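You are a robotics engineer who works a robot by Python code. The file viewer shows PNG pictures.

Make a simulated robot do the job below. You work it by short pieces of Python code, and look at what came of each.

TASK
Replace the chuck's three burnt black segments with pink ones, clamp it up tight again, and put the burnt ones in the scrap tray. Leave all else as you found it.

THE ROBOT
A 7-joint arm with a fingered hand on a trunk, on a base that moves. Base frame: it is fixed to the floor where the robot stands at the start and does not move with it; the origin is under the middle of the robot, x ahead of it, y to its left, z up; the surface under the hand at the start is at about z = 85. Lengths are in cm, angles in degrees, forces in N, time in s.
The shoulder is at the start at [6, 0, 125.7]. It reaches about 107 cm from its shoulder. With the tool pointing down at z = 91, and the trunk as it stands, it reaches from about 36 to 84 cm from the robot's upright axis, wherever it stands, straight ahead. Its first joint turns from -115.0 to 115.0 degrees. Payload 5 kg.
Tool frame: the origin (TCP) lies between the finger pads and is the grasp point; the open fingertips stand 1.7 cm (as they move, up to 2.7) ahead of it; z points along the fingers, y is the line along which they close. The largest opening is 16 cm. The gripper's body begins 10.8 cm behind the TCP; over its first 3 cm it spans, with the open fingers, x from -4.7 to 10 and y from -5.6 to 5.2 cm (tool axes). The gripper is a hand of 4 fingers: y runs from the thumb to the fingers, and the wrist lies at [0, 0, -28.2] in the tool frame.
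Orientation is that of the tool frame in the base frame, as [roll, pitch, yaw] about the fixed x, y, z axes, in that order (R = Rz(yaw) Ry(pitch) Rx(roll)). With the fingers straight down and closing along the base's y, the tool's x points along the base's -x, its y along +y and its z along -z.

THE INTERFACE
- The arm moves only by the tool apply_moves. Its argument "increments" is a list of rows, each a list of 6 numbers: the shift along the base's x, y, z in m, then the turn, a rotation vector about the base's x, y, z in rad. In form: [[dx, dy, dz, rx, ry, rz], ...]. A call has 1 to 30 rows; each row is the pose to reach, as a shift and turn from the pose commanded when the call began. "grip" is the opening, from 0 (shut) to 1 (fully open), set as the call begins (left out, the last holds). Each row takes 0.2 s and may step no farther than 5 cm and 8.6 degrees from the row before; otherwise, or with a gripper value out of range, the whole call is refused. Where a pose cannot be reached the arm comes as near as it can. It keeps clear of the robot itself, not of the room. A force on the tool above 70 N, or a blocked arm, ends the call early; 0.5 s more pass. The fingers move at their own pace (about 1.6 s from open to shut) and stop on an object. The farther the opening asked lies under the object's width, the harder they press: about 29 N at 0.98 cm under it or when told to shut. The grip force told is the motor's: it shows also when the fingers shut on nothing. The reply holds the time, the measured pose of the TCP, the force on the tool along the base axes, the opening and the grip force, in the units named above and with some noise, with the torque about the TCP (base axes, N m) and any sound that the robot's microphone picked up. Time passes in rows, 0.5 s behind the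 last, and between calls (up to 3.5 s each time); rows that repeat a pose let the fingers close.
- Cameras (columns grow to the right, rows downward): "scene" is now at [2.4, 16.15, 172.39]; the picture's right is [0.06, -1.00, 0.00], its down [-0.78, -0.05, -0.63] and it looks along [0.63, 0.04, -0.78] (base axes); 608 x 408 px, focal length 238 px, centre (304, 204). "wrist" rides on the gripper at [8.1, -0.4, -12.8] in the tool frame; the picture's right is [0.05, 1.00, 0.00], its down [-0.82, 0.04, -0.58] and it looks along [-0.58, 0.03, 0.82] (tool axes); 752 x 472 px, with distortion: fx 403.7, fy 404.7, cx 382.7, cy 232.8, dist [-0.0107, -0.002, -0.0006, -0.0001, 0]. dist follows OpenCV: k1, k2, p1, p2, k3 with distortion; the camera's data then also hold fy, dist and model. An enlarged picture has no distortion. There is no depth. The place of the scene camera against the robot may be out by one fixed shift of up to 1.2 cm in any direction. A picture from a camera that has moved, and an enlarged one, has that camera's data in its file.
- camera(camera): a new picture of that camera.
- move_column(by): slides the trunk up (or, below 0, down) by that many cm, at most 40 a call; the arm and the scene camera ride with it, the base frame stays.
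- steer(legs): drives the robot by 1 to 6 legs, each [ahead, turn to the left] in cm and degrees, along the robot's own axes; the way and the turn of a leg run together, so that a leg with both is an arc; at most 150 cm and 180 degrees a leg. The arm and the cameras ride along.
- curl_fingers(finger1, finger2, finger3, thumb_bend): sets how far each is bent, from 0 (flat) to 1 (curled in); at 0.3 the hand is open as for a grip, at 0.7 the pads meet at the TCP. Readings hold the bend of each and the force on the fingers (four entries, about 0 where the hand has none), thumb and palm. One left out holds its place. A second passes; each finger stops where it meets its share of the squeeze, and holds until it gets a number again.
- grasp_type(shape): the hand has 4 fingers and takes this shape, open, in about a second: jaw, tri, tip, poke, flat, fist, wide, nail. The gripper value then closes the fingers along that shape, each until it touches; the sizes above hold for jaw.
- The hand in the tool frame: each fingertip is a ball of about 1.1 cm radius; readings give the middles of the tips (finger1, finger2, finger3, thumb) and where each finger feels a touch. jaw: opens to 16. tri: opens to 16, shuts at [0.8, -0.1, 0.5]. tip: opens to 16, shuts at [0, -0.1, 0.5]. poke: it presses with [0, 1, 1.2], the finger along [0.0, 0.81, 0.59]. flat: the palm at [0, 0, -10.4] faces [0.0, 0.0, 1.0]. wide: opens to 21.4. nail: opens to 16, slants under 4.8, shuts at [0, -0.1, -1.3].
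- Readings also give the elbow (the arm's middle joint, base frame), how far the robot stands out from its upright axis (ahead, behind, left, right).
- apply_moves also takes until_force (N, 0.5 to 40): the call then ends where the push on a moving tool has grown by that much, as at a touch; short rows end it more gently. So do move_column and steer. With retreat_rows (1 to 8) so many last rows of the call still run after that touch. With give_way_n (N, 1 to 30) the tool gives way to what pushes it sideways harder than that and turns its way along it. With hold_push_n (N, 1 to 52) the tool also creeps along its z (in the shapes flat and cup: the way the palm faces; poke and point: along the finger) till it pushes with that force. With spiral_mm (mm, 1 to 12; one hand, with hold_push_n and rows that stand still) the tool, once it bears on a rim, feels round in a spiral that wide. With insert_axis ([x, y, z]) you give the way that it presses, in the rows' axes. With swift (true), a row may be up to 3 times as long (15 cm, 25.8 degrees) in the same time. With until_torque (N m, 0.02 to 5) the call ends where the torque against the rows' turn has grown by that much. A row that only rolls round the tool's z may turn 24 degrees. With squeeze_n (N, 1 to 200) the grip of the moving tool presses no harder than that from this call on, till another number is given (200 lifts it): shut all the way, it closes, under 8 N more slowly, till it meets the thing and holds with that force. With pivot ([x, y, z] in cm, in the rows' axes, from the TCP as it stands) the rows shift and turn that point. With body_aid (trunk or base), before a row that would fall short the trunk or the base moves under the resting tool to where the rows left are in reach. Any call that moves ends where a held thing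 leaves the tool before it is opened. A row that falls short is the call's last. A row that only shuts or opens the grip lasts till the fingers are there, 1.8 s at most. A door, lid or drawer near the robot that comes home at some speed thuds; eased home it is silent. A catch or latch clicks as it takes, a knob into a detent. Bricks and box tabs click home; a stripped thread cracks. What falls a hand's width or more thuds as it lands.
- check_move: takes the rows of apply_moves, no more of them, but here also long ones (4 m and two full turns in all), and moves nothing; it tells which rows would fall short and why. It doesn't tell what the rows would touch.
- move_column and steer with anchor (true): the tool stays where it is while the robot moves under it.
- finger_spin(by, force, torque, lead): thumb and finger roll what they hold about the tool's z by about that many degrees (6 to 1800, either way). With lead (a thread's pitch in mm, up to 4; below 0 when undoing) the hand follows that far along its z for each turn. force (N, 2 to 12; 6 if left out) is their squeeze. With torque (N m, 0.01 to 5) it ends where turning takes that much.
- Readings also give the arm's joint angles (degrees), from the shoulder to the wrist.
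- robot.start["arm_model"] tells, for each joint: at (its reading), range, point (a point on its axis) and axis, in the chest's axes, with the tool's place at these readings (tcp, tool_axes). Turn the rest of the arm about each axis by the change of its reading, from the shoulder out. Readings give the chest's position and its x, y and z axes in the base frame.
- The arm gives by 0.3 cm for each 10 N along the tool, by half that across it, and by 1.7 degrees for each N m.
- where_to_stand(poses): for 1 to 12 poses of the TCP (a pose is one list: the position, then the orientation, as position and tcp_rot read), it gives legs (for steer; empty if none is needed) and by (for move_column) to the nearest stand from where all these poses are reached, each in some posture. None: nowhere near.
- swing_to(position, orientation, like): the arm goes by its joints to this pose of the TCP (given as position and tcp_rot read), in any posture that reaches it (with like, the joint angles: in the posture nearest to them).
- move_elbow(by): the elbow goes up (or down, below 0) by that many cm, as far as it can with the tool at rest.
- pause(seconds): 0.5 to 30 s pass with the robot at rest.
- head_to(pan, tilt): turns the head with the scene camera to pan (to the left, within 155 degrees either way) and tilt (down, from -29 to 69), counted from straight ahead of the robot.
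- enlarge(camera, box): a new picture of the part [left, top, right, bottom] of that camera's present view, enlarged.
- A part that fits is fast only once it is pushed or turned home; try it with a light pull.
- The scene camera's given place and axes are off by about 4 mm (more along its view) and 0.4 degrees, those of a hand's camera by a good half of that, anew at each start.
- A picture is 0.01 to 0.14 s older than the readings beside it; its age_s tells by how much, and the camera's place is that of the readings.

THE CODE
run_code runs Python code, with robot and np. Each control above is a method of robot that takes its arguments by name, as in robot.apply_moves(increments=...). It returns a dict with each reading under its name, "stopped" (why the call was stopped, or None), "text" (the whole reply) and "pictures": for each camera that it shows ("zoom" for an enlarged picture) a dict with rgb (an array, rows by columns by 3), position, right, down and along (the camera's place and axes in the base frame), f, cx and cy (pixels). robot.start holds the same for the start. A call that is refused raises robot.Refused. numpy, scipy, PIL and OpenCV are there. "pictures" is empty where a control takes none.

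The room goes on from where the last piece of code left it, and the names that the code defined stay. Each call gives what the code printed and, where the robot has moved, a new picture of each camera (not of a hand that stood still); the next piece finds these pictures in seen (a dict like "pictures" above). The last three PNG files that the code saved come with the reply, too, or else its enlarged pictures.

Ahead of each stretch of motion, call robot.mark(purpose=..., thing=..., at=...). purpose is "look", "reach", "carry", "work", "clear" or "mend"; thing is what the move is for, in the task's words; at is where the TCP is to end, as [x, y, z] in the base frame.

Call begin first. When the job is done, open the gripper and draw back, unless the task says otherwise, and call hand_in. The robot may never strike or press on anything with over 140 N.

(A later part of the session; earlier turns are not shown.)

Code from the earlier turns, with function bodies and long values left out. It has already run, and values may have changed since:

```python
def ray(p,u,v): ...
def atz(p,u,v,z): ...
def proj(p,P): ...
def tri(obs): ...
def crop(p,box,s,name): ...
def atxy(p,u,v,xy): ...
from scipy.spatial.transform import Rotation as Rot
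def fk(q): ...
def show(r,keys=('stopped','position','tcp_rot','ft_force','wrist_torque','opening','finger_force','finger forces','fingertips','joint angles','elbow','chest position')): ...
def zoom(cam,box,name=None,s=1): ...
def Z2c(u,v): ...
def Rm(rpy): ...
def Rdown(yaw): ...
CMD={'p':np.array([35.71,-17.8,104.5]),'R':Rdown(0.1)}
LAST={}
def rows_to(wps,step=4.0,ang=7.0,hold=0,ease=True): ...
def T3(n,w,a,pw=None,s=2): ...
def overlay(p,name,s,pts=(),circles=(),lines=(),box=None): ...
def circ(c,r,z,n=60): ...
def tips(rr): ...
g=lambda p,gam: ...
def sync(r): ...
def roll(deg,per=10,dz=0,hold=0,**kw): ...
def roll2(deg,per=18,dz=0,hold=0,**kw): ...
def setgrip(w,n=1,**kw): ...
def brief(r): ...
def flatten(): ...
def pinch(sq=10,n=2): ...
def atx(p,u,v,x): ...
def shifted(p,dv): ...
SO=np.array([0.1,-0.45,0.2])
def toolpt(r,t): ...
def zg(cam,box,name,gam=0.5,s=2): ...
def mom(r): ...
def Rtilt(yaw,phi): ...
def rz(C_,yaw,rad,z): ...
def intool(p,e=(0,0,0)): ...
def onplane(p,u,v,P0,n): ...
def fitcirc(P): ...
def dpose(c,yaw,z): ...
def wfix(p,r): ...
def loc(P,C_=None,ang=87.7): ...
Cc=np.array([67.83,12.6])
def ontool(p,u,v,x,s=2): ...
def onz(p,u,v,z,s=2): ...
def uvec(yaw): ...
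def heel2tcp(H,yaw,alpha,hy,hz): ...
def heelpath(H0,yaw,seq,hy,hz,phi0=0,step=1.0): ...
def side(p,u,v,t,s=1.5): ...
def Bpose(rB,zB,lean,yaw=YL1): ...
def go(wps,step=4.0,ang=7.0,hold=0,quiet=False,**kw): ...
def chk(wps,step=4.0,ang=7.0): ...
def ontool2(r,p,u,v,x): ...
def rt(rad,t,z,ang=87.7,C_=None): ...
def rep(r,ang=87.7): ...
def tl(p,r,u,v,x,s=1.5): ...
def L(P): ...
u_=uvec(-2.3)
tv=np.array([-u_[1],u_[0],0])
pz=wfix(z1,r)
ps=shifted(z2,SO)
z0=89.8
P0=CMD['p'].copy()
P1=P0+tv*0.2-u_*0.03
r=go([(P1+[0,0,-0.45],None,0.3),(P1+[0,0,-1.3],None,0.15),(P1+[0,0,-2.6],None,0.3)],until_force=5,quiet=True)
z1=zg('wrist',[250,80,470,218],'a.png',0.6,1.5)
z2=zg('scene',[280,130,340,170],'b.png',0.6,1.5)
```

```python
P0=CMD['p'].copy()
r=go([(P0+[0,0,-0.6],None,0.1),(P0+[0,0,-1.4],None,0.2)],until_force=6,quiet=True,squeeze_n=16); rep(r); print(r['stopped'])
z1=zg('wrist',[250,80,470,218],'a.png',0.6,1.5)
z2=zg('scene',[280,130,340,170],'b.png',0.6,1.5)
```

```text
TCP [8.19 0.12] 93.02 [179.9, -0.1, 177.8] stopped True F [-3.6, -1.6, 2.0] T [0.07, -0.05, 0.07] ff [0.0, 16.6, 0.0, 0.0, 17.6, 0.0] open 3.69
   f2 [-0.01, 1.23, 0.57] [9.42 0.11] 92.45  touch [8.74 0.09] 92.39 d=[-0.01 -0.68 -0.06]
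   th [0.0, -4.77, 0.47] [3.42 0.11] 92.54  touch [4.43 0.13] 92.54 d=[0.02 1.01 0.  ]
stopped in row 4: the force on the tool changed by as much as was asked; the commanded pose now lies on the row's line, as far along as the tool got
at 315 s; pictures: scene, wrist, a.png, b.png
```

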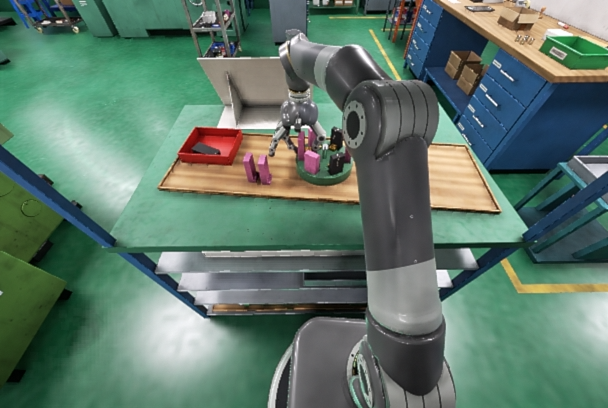

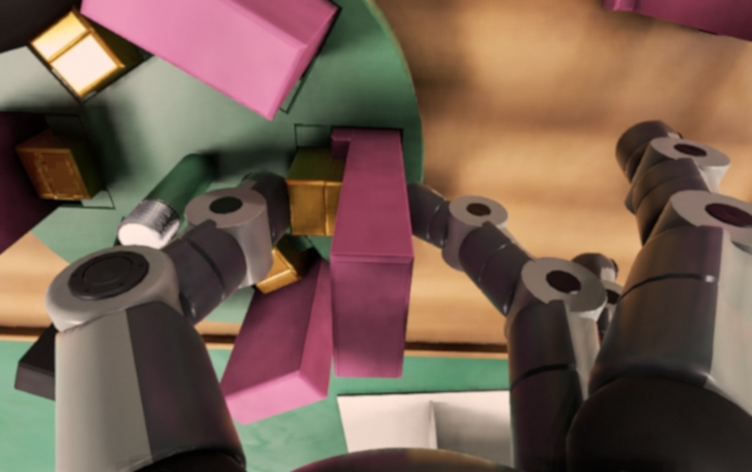

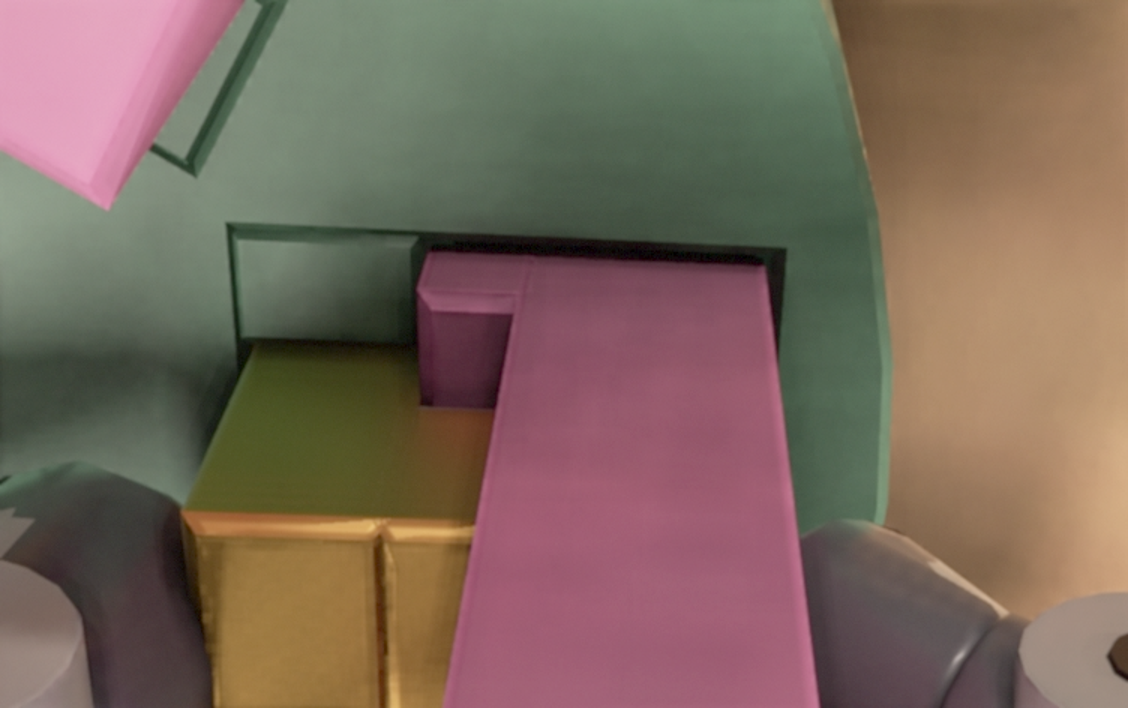

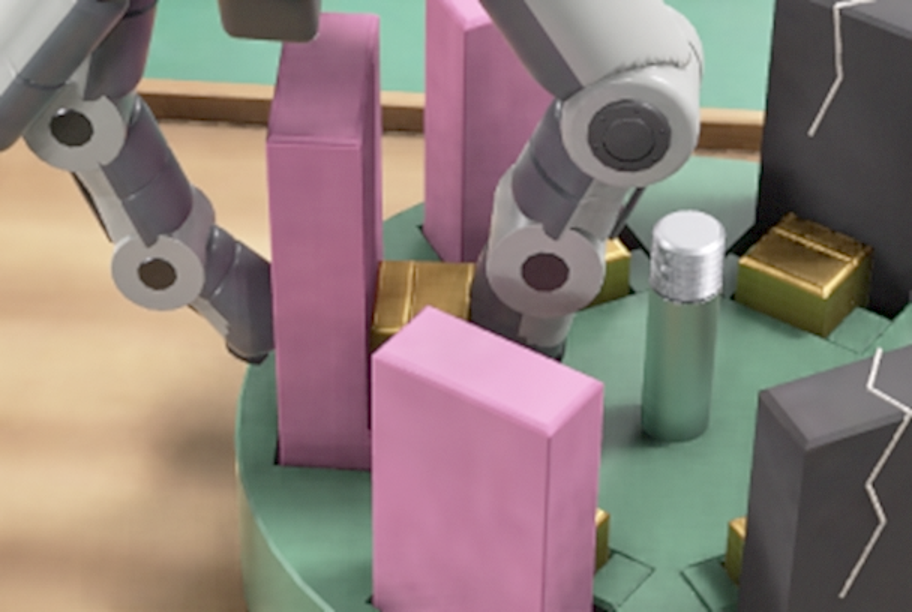

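```python
P0=CMD['p'].copy()
Rn=Rot.from_rotvec(u_*np.radians(2.3))*CMD['R']
r=go([(P0+[0,0,0.25],None),(P0+[0,0,0.25],Rn)],ang=1.2,hold=2,quiet=True); rep(r)
z1=zg('wrist',[250,80,470,218],'a.png',0.6,1.5)
z2=zg('scene',[280,130,340,170],'b.png',0.6,1.5)
z3=zg('wrist',[250,230,490,400],'c.png',0.8,1.0)
```

```text
TCP [8.21 0.08] 93.09 [179.9, -2.2, 177.9] stopped False F [-0.94, -0.7, 0.2] T [0.03, -0.04, 0.04] ff [0.1, 15.3, 0.0, 0.0, 15.7, 0.1] open 3.69
   f2 [-0.01, 1.23, 0.57] [9.44 0.1 ] 92.52  touch [8.78 0.08] 92.51 d=[-0.01 -0.66 -0.01]
   th [0.0, -4.77, 0.47] [3.44 0.08] 92.61  touch [4.51 0.12] 92.69 d=[0.   1.07 0.07]
at 320 s; pictures: scene, wrist, a.png, b.png, c.png
```

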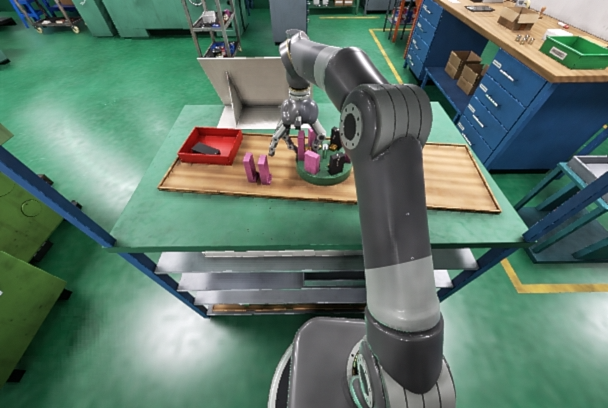

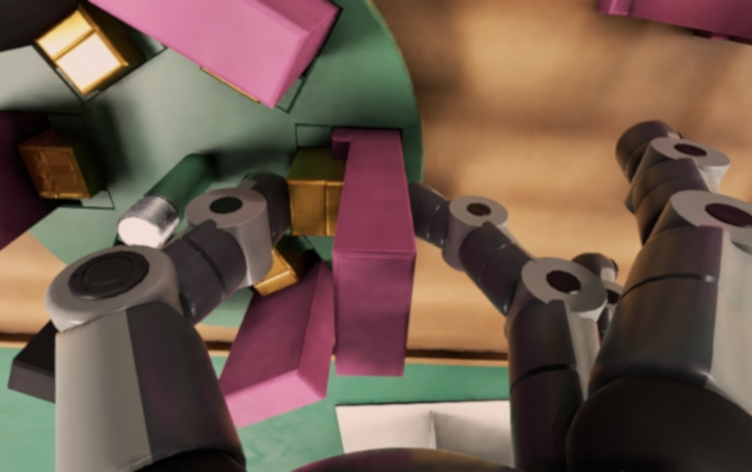

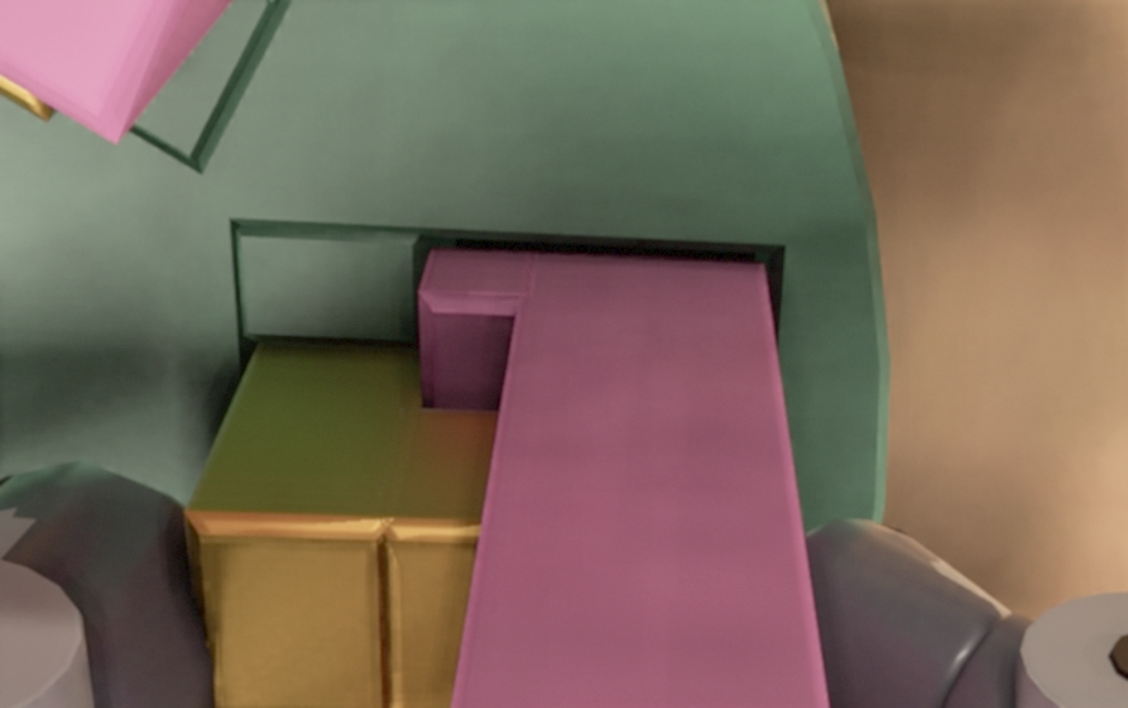

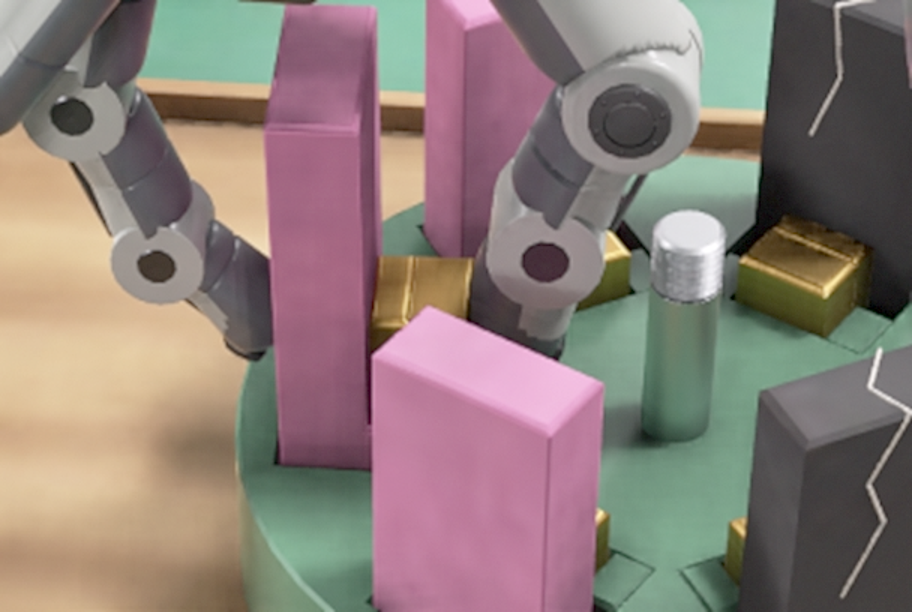

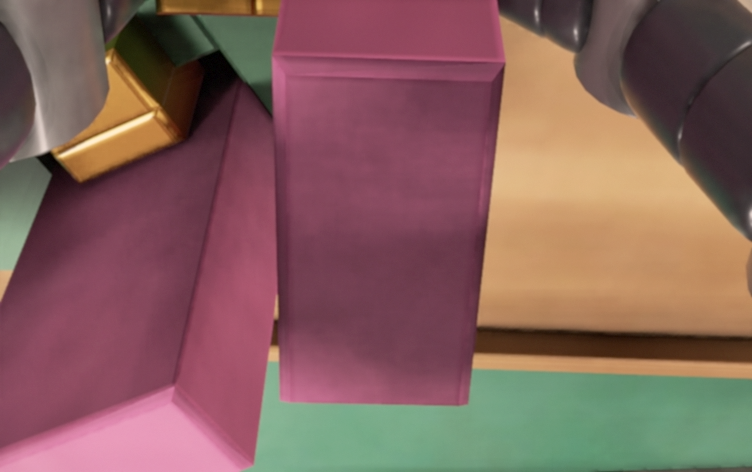

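```python
P0=CMD['p'].copy()
Rn=Rot.from_rotvec(u_*np.radians(1.6))*CMD['R']
r=go([(P0+[0,0,0.35],None),(P0+[0,0,0.38]-u_*0.04,Rn)],ang=1.0,hold=2,quiet=True); rep(r)
z1=zg('wrist',[280,105,420,193],'a.png',0.5,1.5)
z2=zg('scene',[290,150,320,170],'b.png',0.6,1.5)
```

```text
TCP [ 8.14 -0.02] 93.43 [179.8, -4.0, 177.7] stopped False F [0.06, 0.26, -3.4] T [0.04, 0.01, 0.02] ff [0.0, 14.8, 0.0, 0.0, 14.6, 0.1] open 3.69
   f2 [-0.01, 1.23, 0.57] [9.37 0.01] 92.86  touch [8.78 0.02] 92.81 d=[-0.04 -0.59 -0.05]
   th [0.0, -4.77, 0.47] [3.37 0.01] 92.94  touch [ 4.41 -0.02] 93.06 d=[0.07 1.04 0.11]
at 324 s; pictures: scene, wrist, a.png, b.png
```

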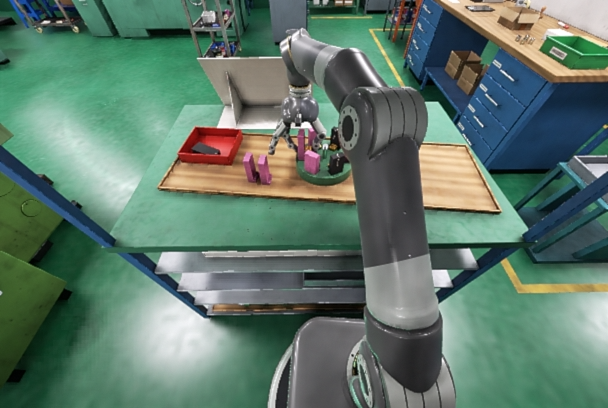

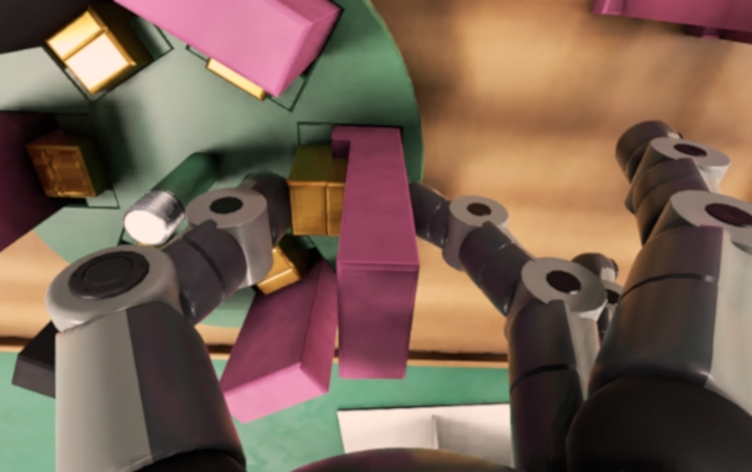

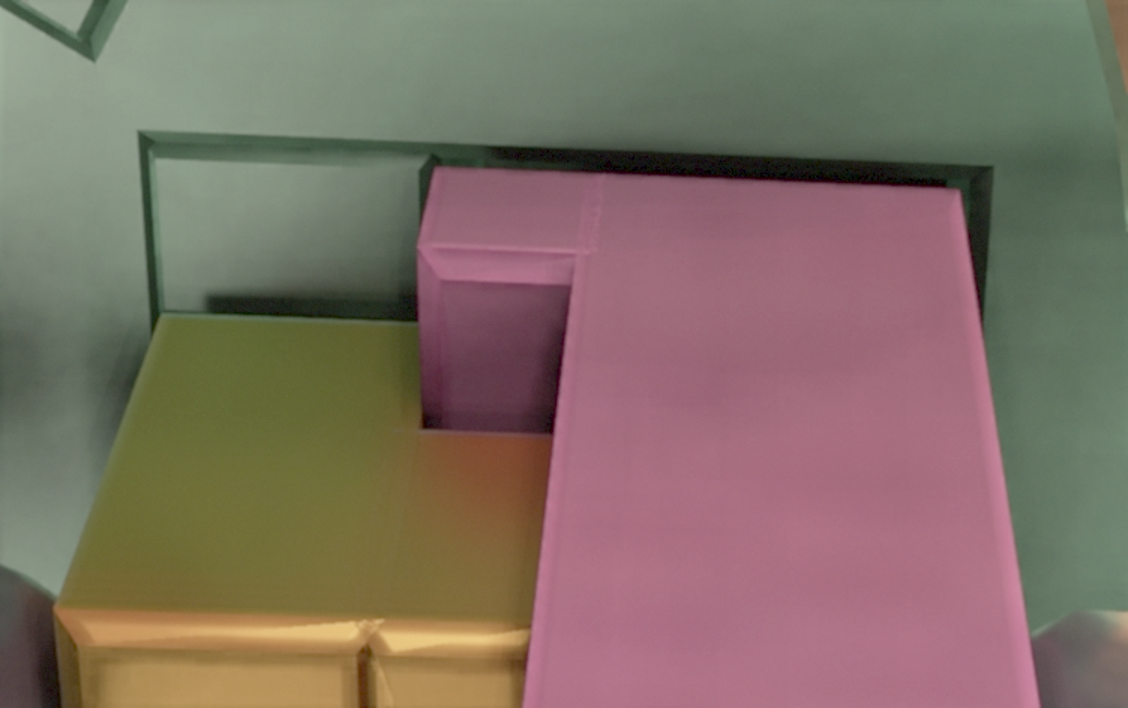

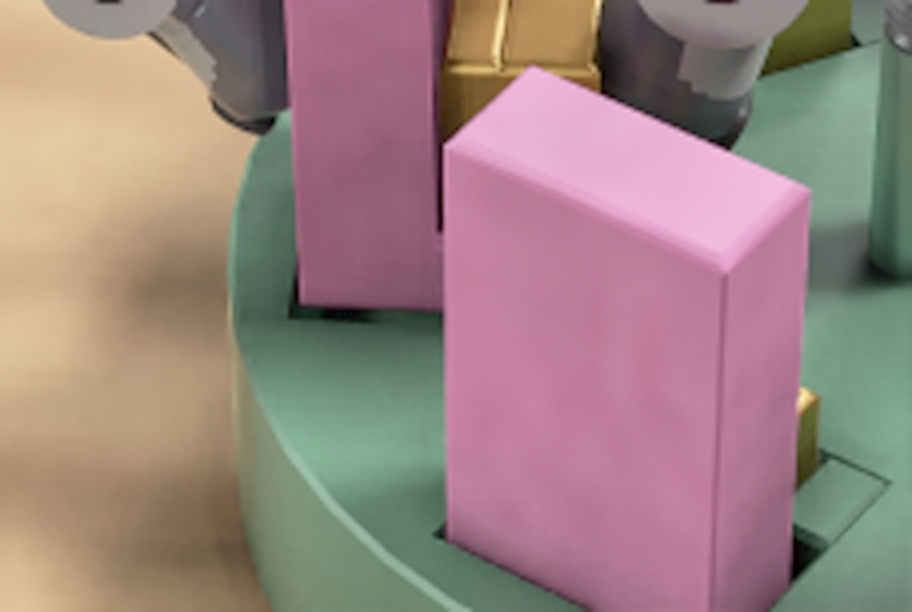

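```python
pz=wfix(z1,r);ps=shifted(z2,SO)
print('pocket w',[loc(atz(pz,u/1.5,v/1.5,z0)) for u,v in [(138,130),(994,166)]],'step',[loc(atz(pz,u/1.5,v/1.5,z0)) for u,v in [(420,168),(156,157)]])
print('pocket s',[loc(atz(ps,u/1.5,v/1.5,z0)) for u,v in [(288,318),(442,323)]])
for h in (0.0,0.1,0.2,0.3):
    print(h,'w seg',[loc(atz(pz,u/1.5,v/1.5,z0+h)) for u,v in [(435,167),(959,189)]],'dog',[loc(atz(pz,u/1.5,v/1.5,z0+h)) for u,v in [(161,313),(418,322)]],'s',[loc(atz(ps,u/1.5,v/1.5,z0+h)) for u,v in [(300,304),(442,310)]])
pw=wfix(seen['wrist'],r)
print('top',[loc(atz(pw,u,v,z0+0.15+9.35)) for u,v in [(338,260),(418,264),(405,377),(340,377)]])
```

```text
pocket w [array([4.39, 2.18]), array([8.86, 2.21])] step [array([5.85, 2.05]), array([4.48, 2.05])]
pocket s [array([8.85, 2.29]), array([6.62, 2.18])]
0.0 w seg [array([5.93, 2.06]), array([8.68, 2.08])] dog [array([4.46, 1.2 ]), array([5.83, 1.22])] s [array([8.72, 1.97]), array([6.65, 1.9 ])]
0.1 w seg [array([5.94, 2.09]), array([8.67, 2.11])] dog [array([4.47, 1.24]), array([5.84, 1.25])] s [array([8.7 , 2.09]), array([6.64, 2.01])]
0.2 w seg [array([5.95, 2.12]), array([8.67, 2.14])] dog [array([4.49, 1.27]), array([5.85, 1.29])] s [array([8.69, 2.2 ]), array([6.62, 2.13])]
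0.3 w seg [array([5.96, 2.15]), array([8.66, 2.17])] dog [array([4.51, 1.31]), array([5.86, 1.32])] s [array([8.67, 2.32]), array([6.61, 2.24])]
top [array([6.93, 1.92]), array([8.73, 1.89]), array([ 8.74, -1.92]), array([ 6.95, -1.99])]
at 324 s; pictures: none, as the robot has not moved
```

```python
P0=CMD['p'].copy()
Rn=Rot.from_rotvec(u_*np.radians(-2.7))*CMD['R']
P1=P0+tv*0.07+u_*0.04
r=go([(P1,Rn)],ang=1.0,hold=1,quiet=True,squeeze_n=12); rep(r)
z1=zg('wrist',[280,105,420,193],'b.png',0.5,1.2)
r=go([(P1+[0,0,-0.8],None,0.1),(P1+[0,0,-1.9],None,0.25)],until_force=7,quiet=True); rep(r); print(r['stopped'])
z1=zg('wrist',[280,105,420,193],'a.png',0.5,1.5)
```

```text
TCP [8.34 0.15] 93.25 [-180.0, -1.3, 177.6] stopped False F [-0.6, 0.6, -3.4] T [0.08, -0.01, 0.03] ff [0.0, 12.3, 0.1, 0.0, 12.3, 0.0] open 3.7
   f2 [0.02, 1.4, 0.56] [9.74 0.19] 92.69  touch [8.98 0.21] 92.60 d=[-0.05 -0.76 -0.09]
   th [0.0, -4.77, 0.47] [3.57 0.17] 92.78  touch [4.57 0.17] 92.91 d=[0.04 1.   0.13]
TCP [8.31 0.12] 92.87 [-179.8, -1.1, 177.9] stopped True F [0.3, -0.6, -3.8] T [0.1, 0.02, 0.04] ff [0.0, 11.1, 0.0, 0.1, 10.9, 0.1] open 3.71
   f2 [0.05, 1.28, 0.57] [9.59 0.19] 92.3  touch [8.98 0.16] 92.25 d=[ 0.01 -0.61 -0.05]
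   th [0.0, -4.77, 0.47] [3.54 0.12] 92.42  touch [4.58 0.07] 92.48 d=[0.09 1.04 0.07]
stopped in row 10: the force on the tool changed by as much as was asked; the commanded pose now lies on the row's line, as far along as the tool got
at 330 s; pictures: scene, wrist, b.png, a.png
```

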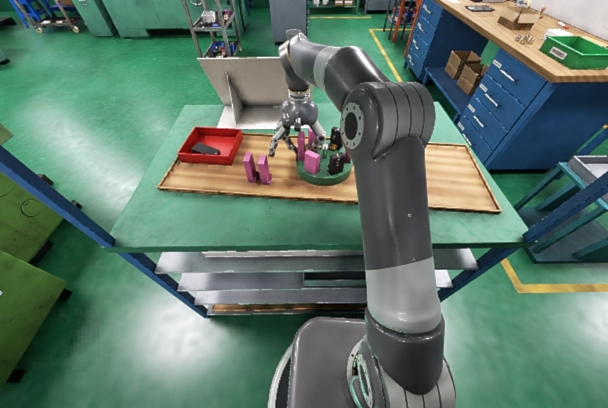

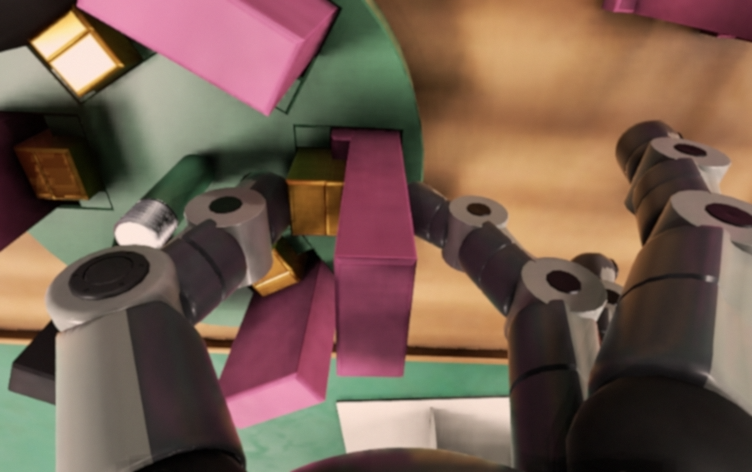

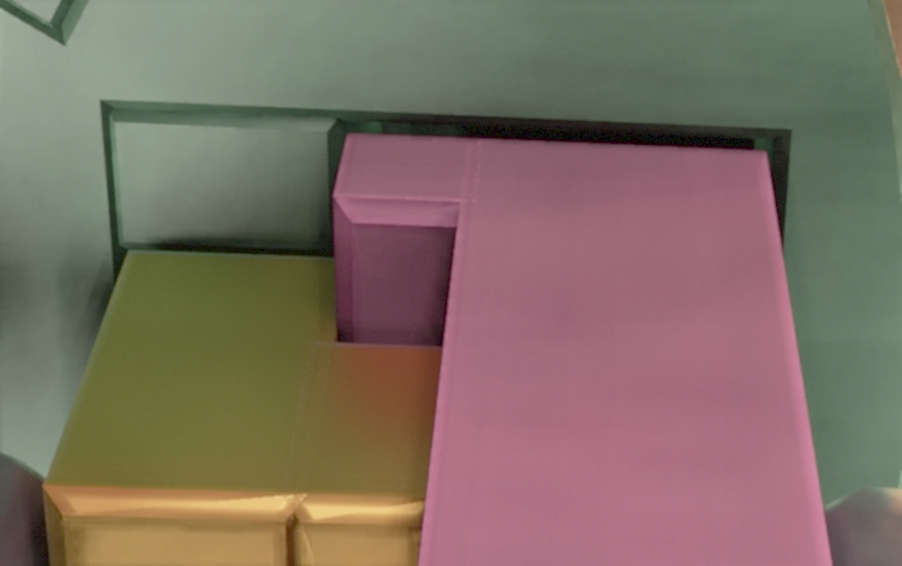

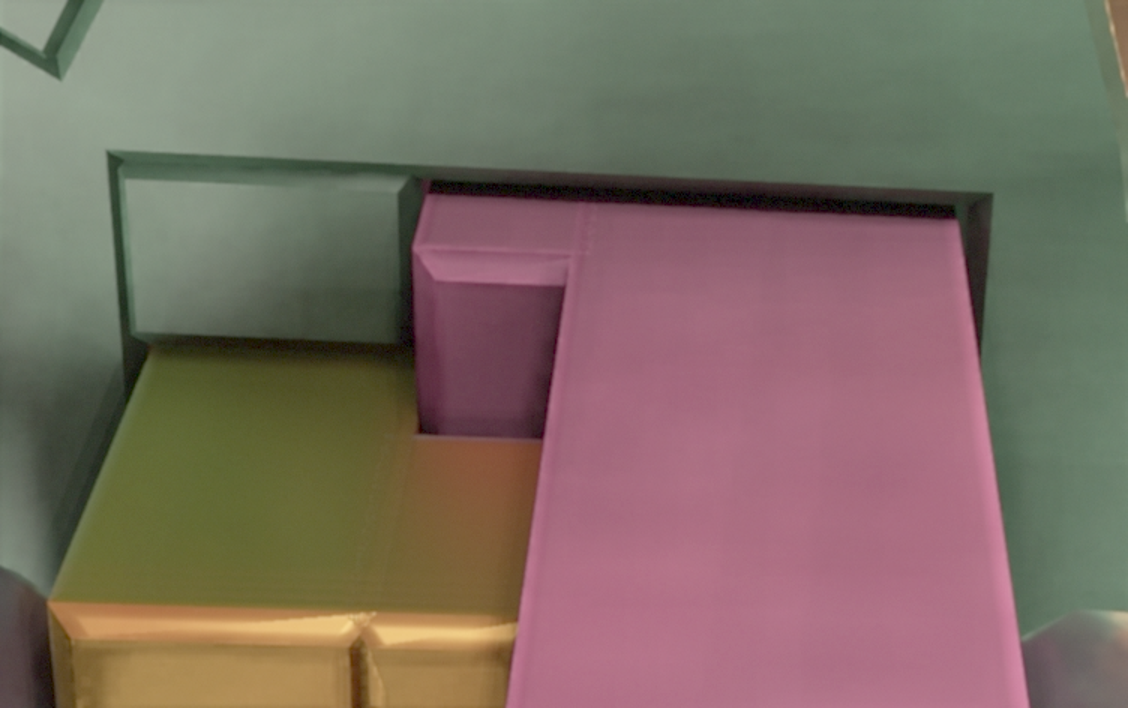

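```python
P0=CMD['p'].copy()
r=go([(P0+[0,0,-0.4],None,0.1),(P0+[0,0,-1.3],None,0.2)],until_force=7,quiet=True); rep(r); print(r['stopped'])
z1=zg('wrist',[260,105,440,218],'a.png',0.5,1.5)
z2=zg('scene',[280,130,340,170],'b.png',0.6,1.5)
```

```text
TCP [8.23 0.03] 91.67 [-179.8, -1.1, 177.9] stopped False F [0.8, -0.2, -2.5] T [0.07, -0.01, 0.08] ff [0.0, 12.1, 0.0, 0.0, 11.5, 0.0] open 3.72
   f2 [0.05, 1.28, 0.57] [9.5 0.1] 91.1  touch [8.75 0.02] 91.12 d=[ 0.04 -0.75  0.02]
   th [0.0, -4.77, 0.47] [3.45 0.02] 91.22  touch [4.46 0.04] 91.24 d=[0.03 1.01 0.03]
None
at 335 s; pictures: scene, wrist, a.png, b.png
```

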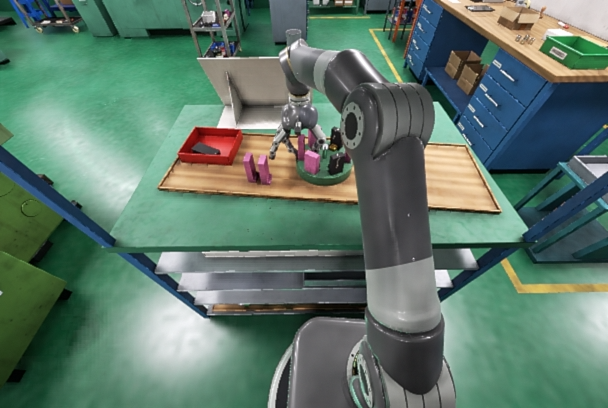

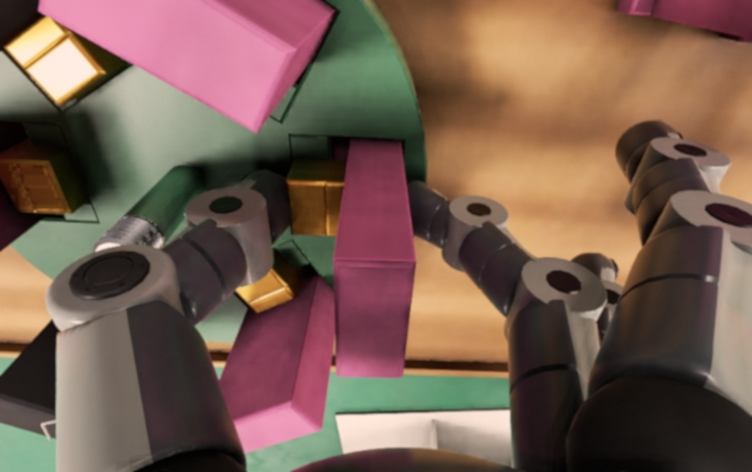

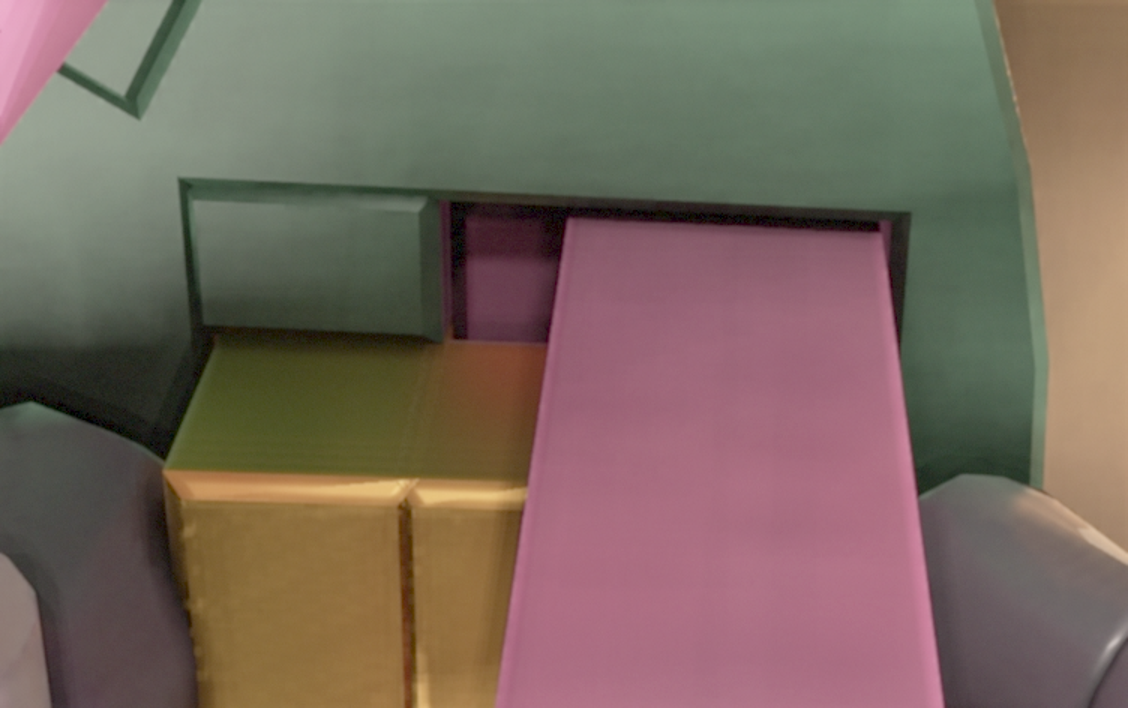

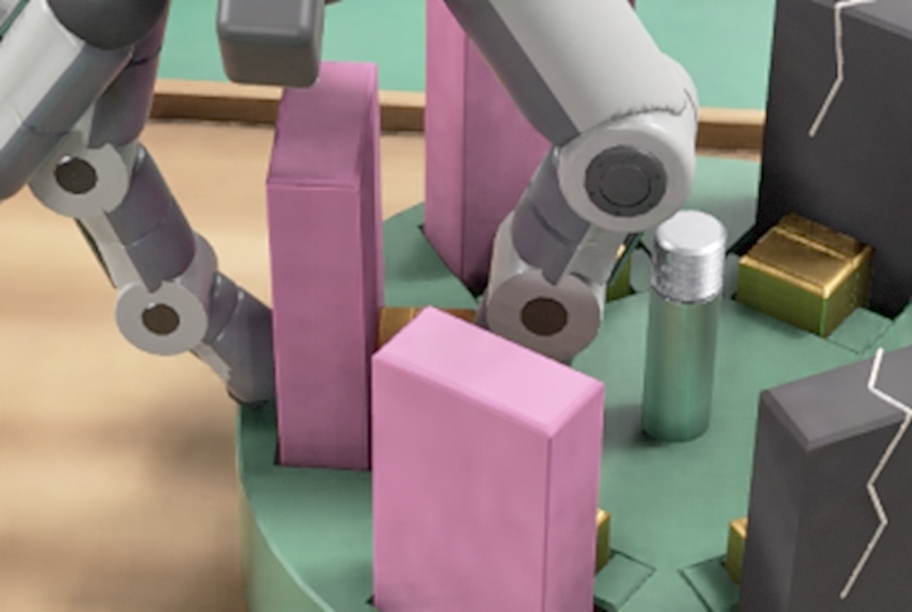

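```python
P0=CMD['p'].copy()
r=go([(P0+[0,0,-0.22],None,0.11)],quiet=True); rep(r)
robot.mark(purpose='clear',thing='pink segment 1 in the left pocket',at=[float(x) for x in rt(8.5,0,99.5)])
r=setgrip(7.6,n=2); rep(r); print(r['text'].split('\n')[-3:])
z1=zg('wrist',[260,105,440,218],'a.png',0.5,1.5)
z2=zg('scene',[280,130,340,170],'b.png',0.6,1.5)
```

```text
TCP [8.24 0.05] 91.64 [-180.0, -0.9, 177.9] stopped False F [2.4, -0.2, 1.5] T [0.08, -0.07, 0.06] ff [0.0, 16.5, 0.0, 0.1, 12.0, 0.0] open 3.73
   f2 [0.05, 1.28, 0.57] [9.52 0.11] 91.07  touch [ 8.92 -0.12] 90.74 d=[ 0.21 -0.62 -0.33]
   th [0.0, -4.77, 0.47] [3.47 0.04] 91.17  touch [4.57 0.05] 91.18 d=[0.04 1.1  0.01]
TCP [9.09 0.41] 91.42 [-179.7, -1.6, 178.1] stopped False F [1.1, 13.59, -0.68] T [-0.43, 0.04, 0.08] ff [0.0, 0.1, 0.0, 0.0, 17.0, 0.0] open 8.87
   f2 [-0.06, 4.87, 0.6] [13.96  0.4 ] 90.79 
   th [-0.1, -6.91, 0.46] [2.18 0.27] 90.99  touch [0.57 0.02] 95.08 d=[ 0.18 -1.62  4.08]
['chest position: [0.12, 0.12, 97.93]', 'chest axes: [[1.0, 0.0002, -0.0003], [-0.0002, 1.0, -0.0016], [0.0003, 0.0016, 1.0]]', 'head pan, tilt: [3.4, 51.2]']
at 344 s; pictures: scene, wrist, a.png, b.png
```

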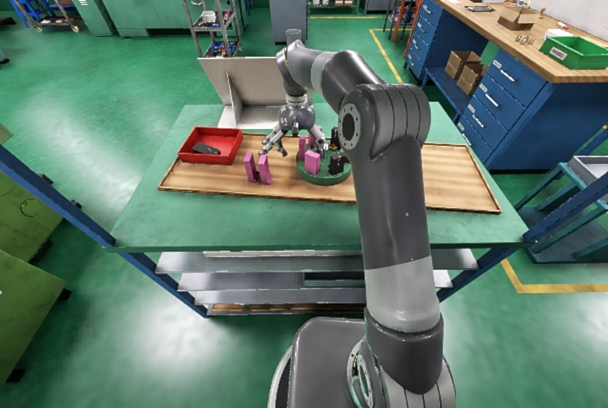

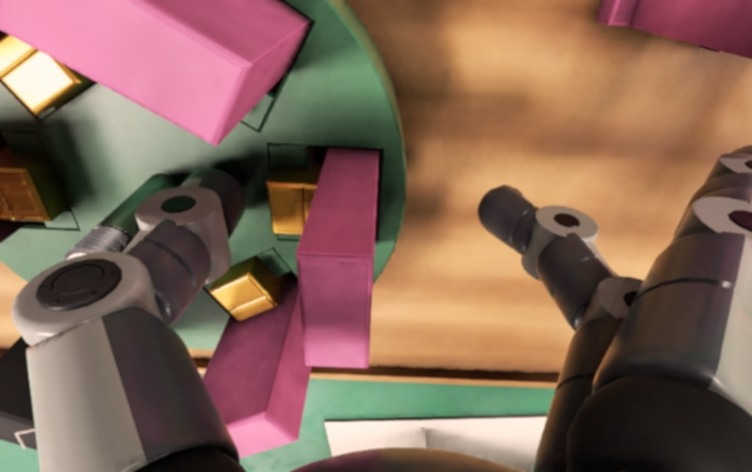

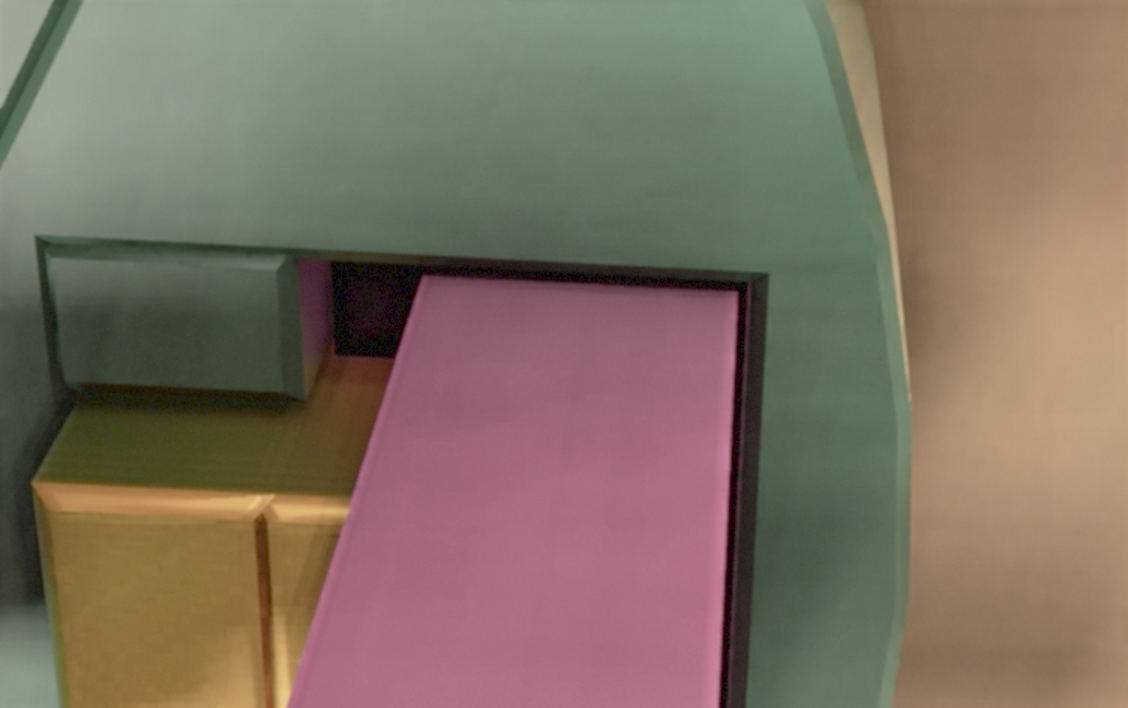

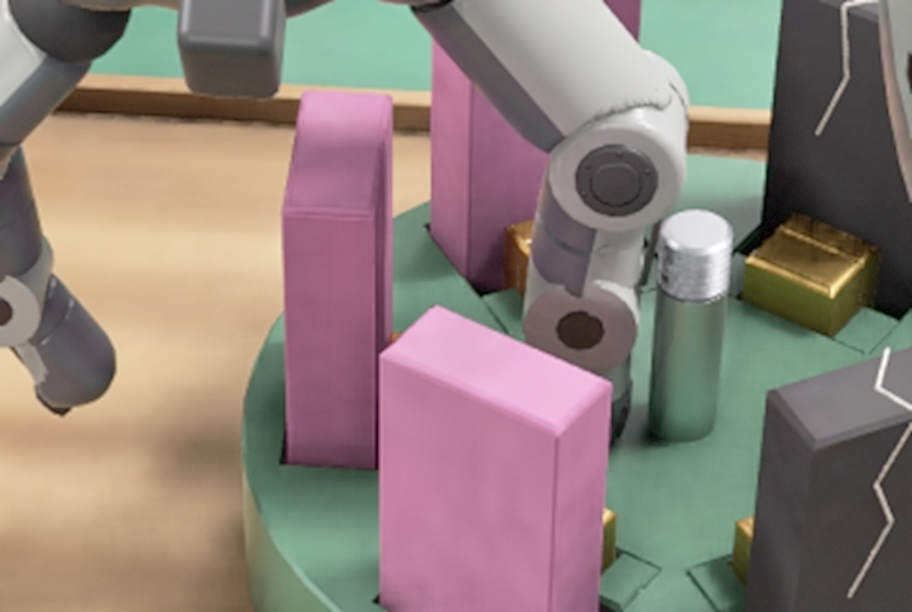

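```python
robot.mark(purpose='clear',thing='pink segment 1 in the left pocket',at=[float(x) for x in rt(9.8,0.05,99.6)])
P0=CMD['p'].copy()
r=go([(P0+u_*1.5+[0,0,0.5],None,0.8),(P0+u_*1.6+[0,0,3.5],None,1.5)],hold=0,quiet=True); rep(r)
Pn=CMD['p'].copy();Pn[2]=99.7
r=go([(Pn,Rtilt(-2.2,0),2.5)],hold=1,quiet=True); rep(r)
z1=zg('wrist',[60,30,460,281],'a.png',0.6,1.5)
z2=zg('scene',[285,125,360,175],'b.png',0.6,1.5)
```

```text
TCP [9.75 0.16] 95.13 [179.8, -1.2, 177.7] stopped False F [0.5, 0.0, -0.2] T [0.0, 0.01, -0.02] ff [0.1, 0.0, 0.0, 0.0, 0.0, 0.1] open 8.15
   f2 [-0.06, 4.87, 0.6] [14.62  0.11] 94.55 
   th [-0.03, -5.55, 0.39] [4.2  0.14] 94.72 
TCP [9.83 0.24] 99.9 [-180.0, 0.0, 177.7] stopped False F [0.1, 0.3, 1.4] T [0.0, -0.01, 0.01] ff [0.0, 0.0, 0.0, 0.1, 0.0, 0.1] open 7.67
   f2 [-0.06, 4.87, 0.6] [14.7   0.18] 99.3 
   th [-0.07, -5.15, 0.5] [4.68 0.17] 99.4
at 347 s; pictures: scene, wrist, a.png, b.png
```

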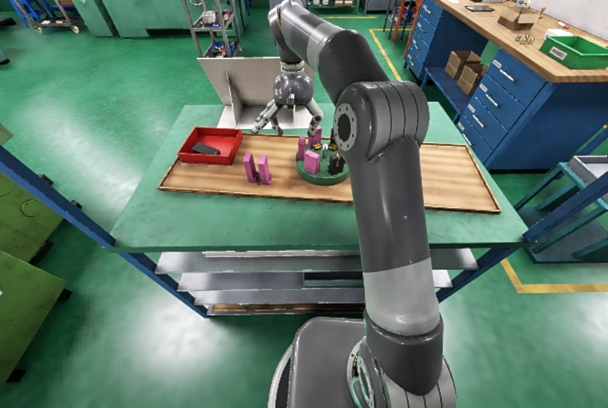

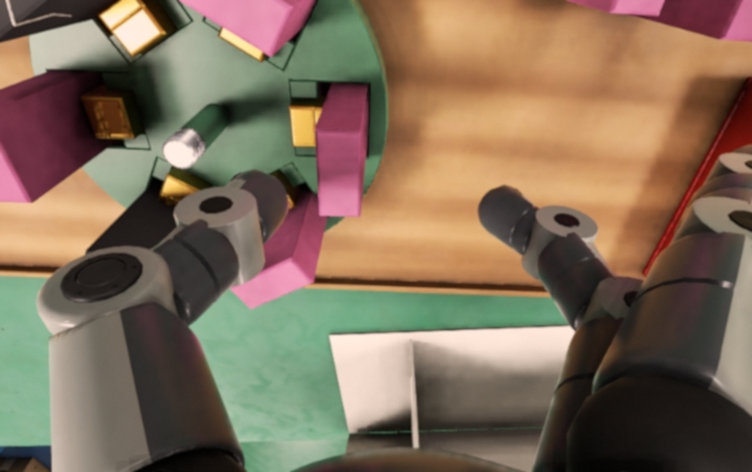

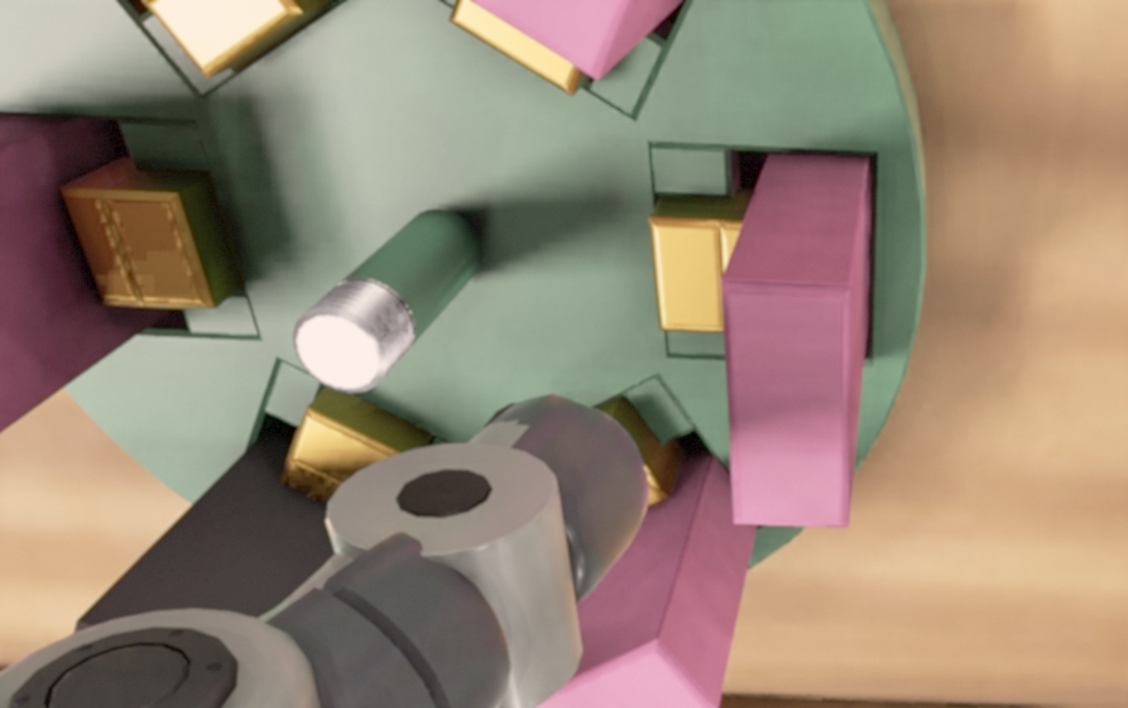

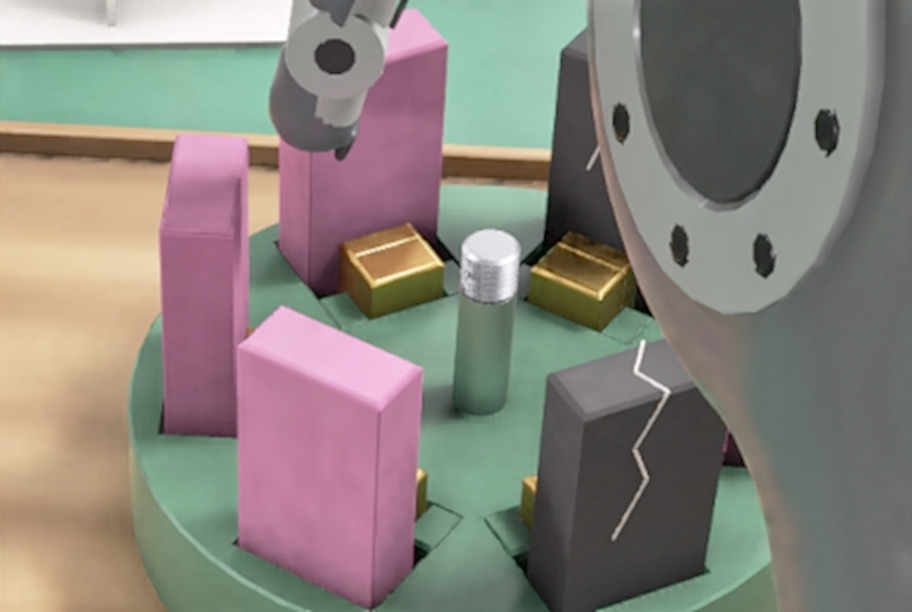

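```python
pz=wfix(z1,r);ps=shifted(z2,SO)
B=atz(ps,165/1.5,432/1.5,89.74);print('L base',B,'top',atx(ps,162/1.5,232/1.5,B[0]+0.1))
B=atz(ps,371/1.5,606/1.5,89.74);print('pink147 base',B,'top',atx(ps,379/1.5,403/1.5,B[0]+0.1))
print('stud top scene',atz(ps,490/1.5,247/1.5,95.3))
c=[atz(pz,u/1.5,v/1.5,89.74) for u,v in [(649,142),(879,152),(667,357),(259,339),(196,120),(636,121),(201,96),(277,358),(659,374)]]
print([loc(x) for x in c])
print('centre',(c[0]+c[2]+c[3]+c[4])/4,(c[5]+c[7])/2,(c[6]+c[8])/2)
A=atz(pz,660/1.5,196/1.5,89.74);print('dog base',loc(A),'top',onplane(pz,650/1.5,215/1.5,A,tv))
A=atz(pz,210/1.5,171/1.5,89.74);print('old dog base',loc(A),'top',onplane(pz,178/1.5,194/1.5,A,tv))
```

```text
L base [66.07 21.35 89.74] top [66.17 21.32 96.64]
pink147 base [59.31 15.25 89.74] top [59.41 15.31 96.75]
stud top scene [67.8  12.43 95.3 ]
[array([4.46, 2.11]), array([8.99, 2.16]), array([ 4.48, -2.46]), array([-4.38, -2.5 ]), array([-4.32,  2.08]), array([4.24, 2.5 ]), array([-4.08,  2.53]), array([-4.11, -2.93]), array([ 4.27, -2.88])]
centre [68.02 12.65 89.74] [68.05 12.66 89.74] [68.01 12.69 89.74]
dog base [4.6  1.07] top [66.95 17.26 90.94]
old dog base [-4.35  1.1 ] top [66.56  8.45 91.22]
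at 347 s; pictures: none, as the robot has not moved
```

```python
Cc=np.array([67.85,12.5]) if len(Cc)==2 else np.array([67.85,12.5,Cc[2]])
def goroll(p1,deg,n=None,per=17,hold=0,via=None,**kw):
    """straight (or via a point) to p1 while rolling about the vertical by deg"""
    p0=CMD['p'].copy();p1=np.array(p1,float)
    n=n or int(np.ceil(max(abs(deg)/per,np.linalg.norm(p1-p0)/3.5)))
    rows=[]
    for k in range(1,n+1):
        s=k/n
        p=p0+(p1-p0)*s if via is None else (1-s)**2*p0+2*s*(1-s)*np.array(via)+s*s*p1
        rows.append([float(x) for x in (p-p0)/100]+[0.,0.,float(np.radians(deg*s))])
    rows+=[rows[-1]]*hold
    r=robot.apply_moves(increments=rows,**kw);LAST['r']=r
    if r['stopped']: sync(r)
    else: CMD['p']=p1;CMD['R']=Rot.from_rotvec([0,0,np.radians(deg)])*CMD['R']
    return r
YF=-242.3;AF=207.7
hv=rt(9.1,0,99.4,AF)
robot.mark(purpose='reach',thing='burnt black segment (front) with its dog',at=[float(x) for x in rt(8.7,0,91.45,AF)])
r=goroll(hv,YF+2.2,hold=1); rep(r,AF); print(r['joint angles'],r['elbow'])
r=robot.curl_fingers(finger2=0.695,thumb_bend=0.495); rep(r,AF)
z1=zg('wrist',[150,40,470,241],'a.png',0.5,1.5)
```

```text
Traceback (most recent call last):
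  File "code110", line 19, in <module>
    r=goroll(hv,YF+2.2,hold=1); rep(r,AF); print(r['joint angles'],r['elbow'])
  File "code110", line 12, in goroll
    r=robot.apply_moves(increments=rows,**kw);LAST['r']=r
Refused: row 1 steps farther than a row can; nothing moved
at 347 s; pictures: scene, wrist
```

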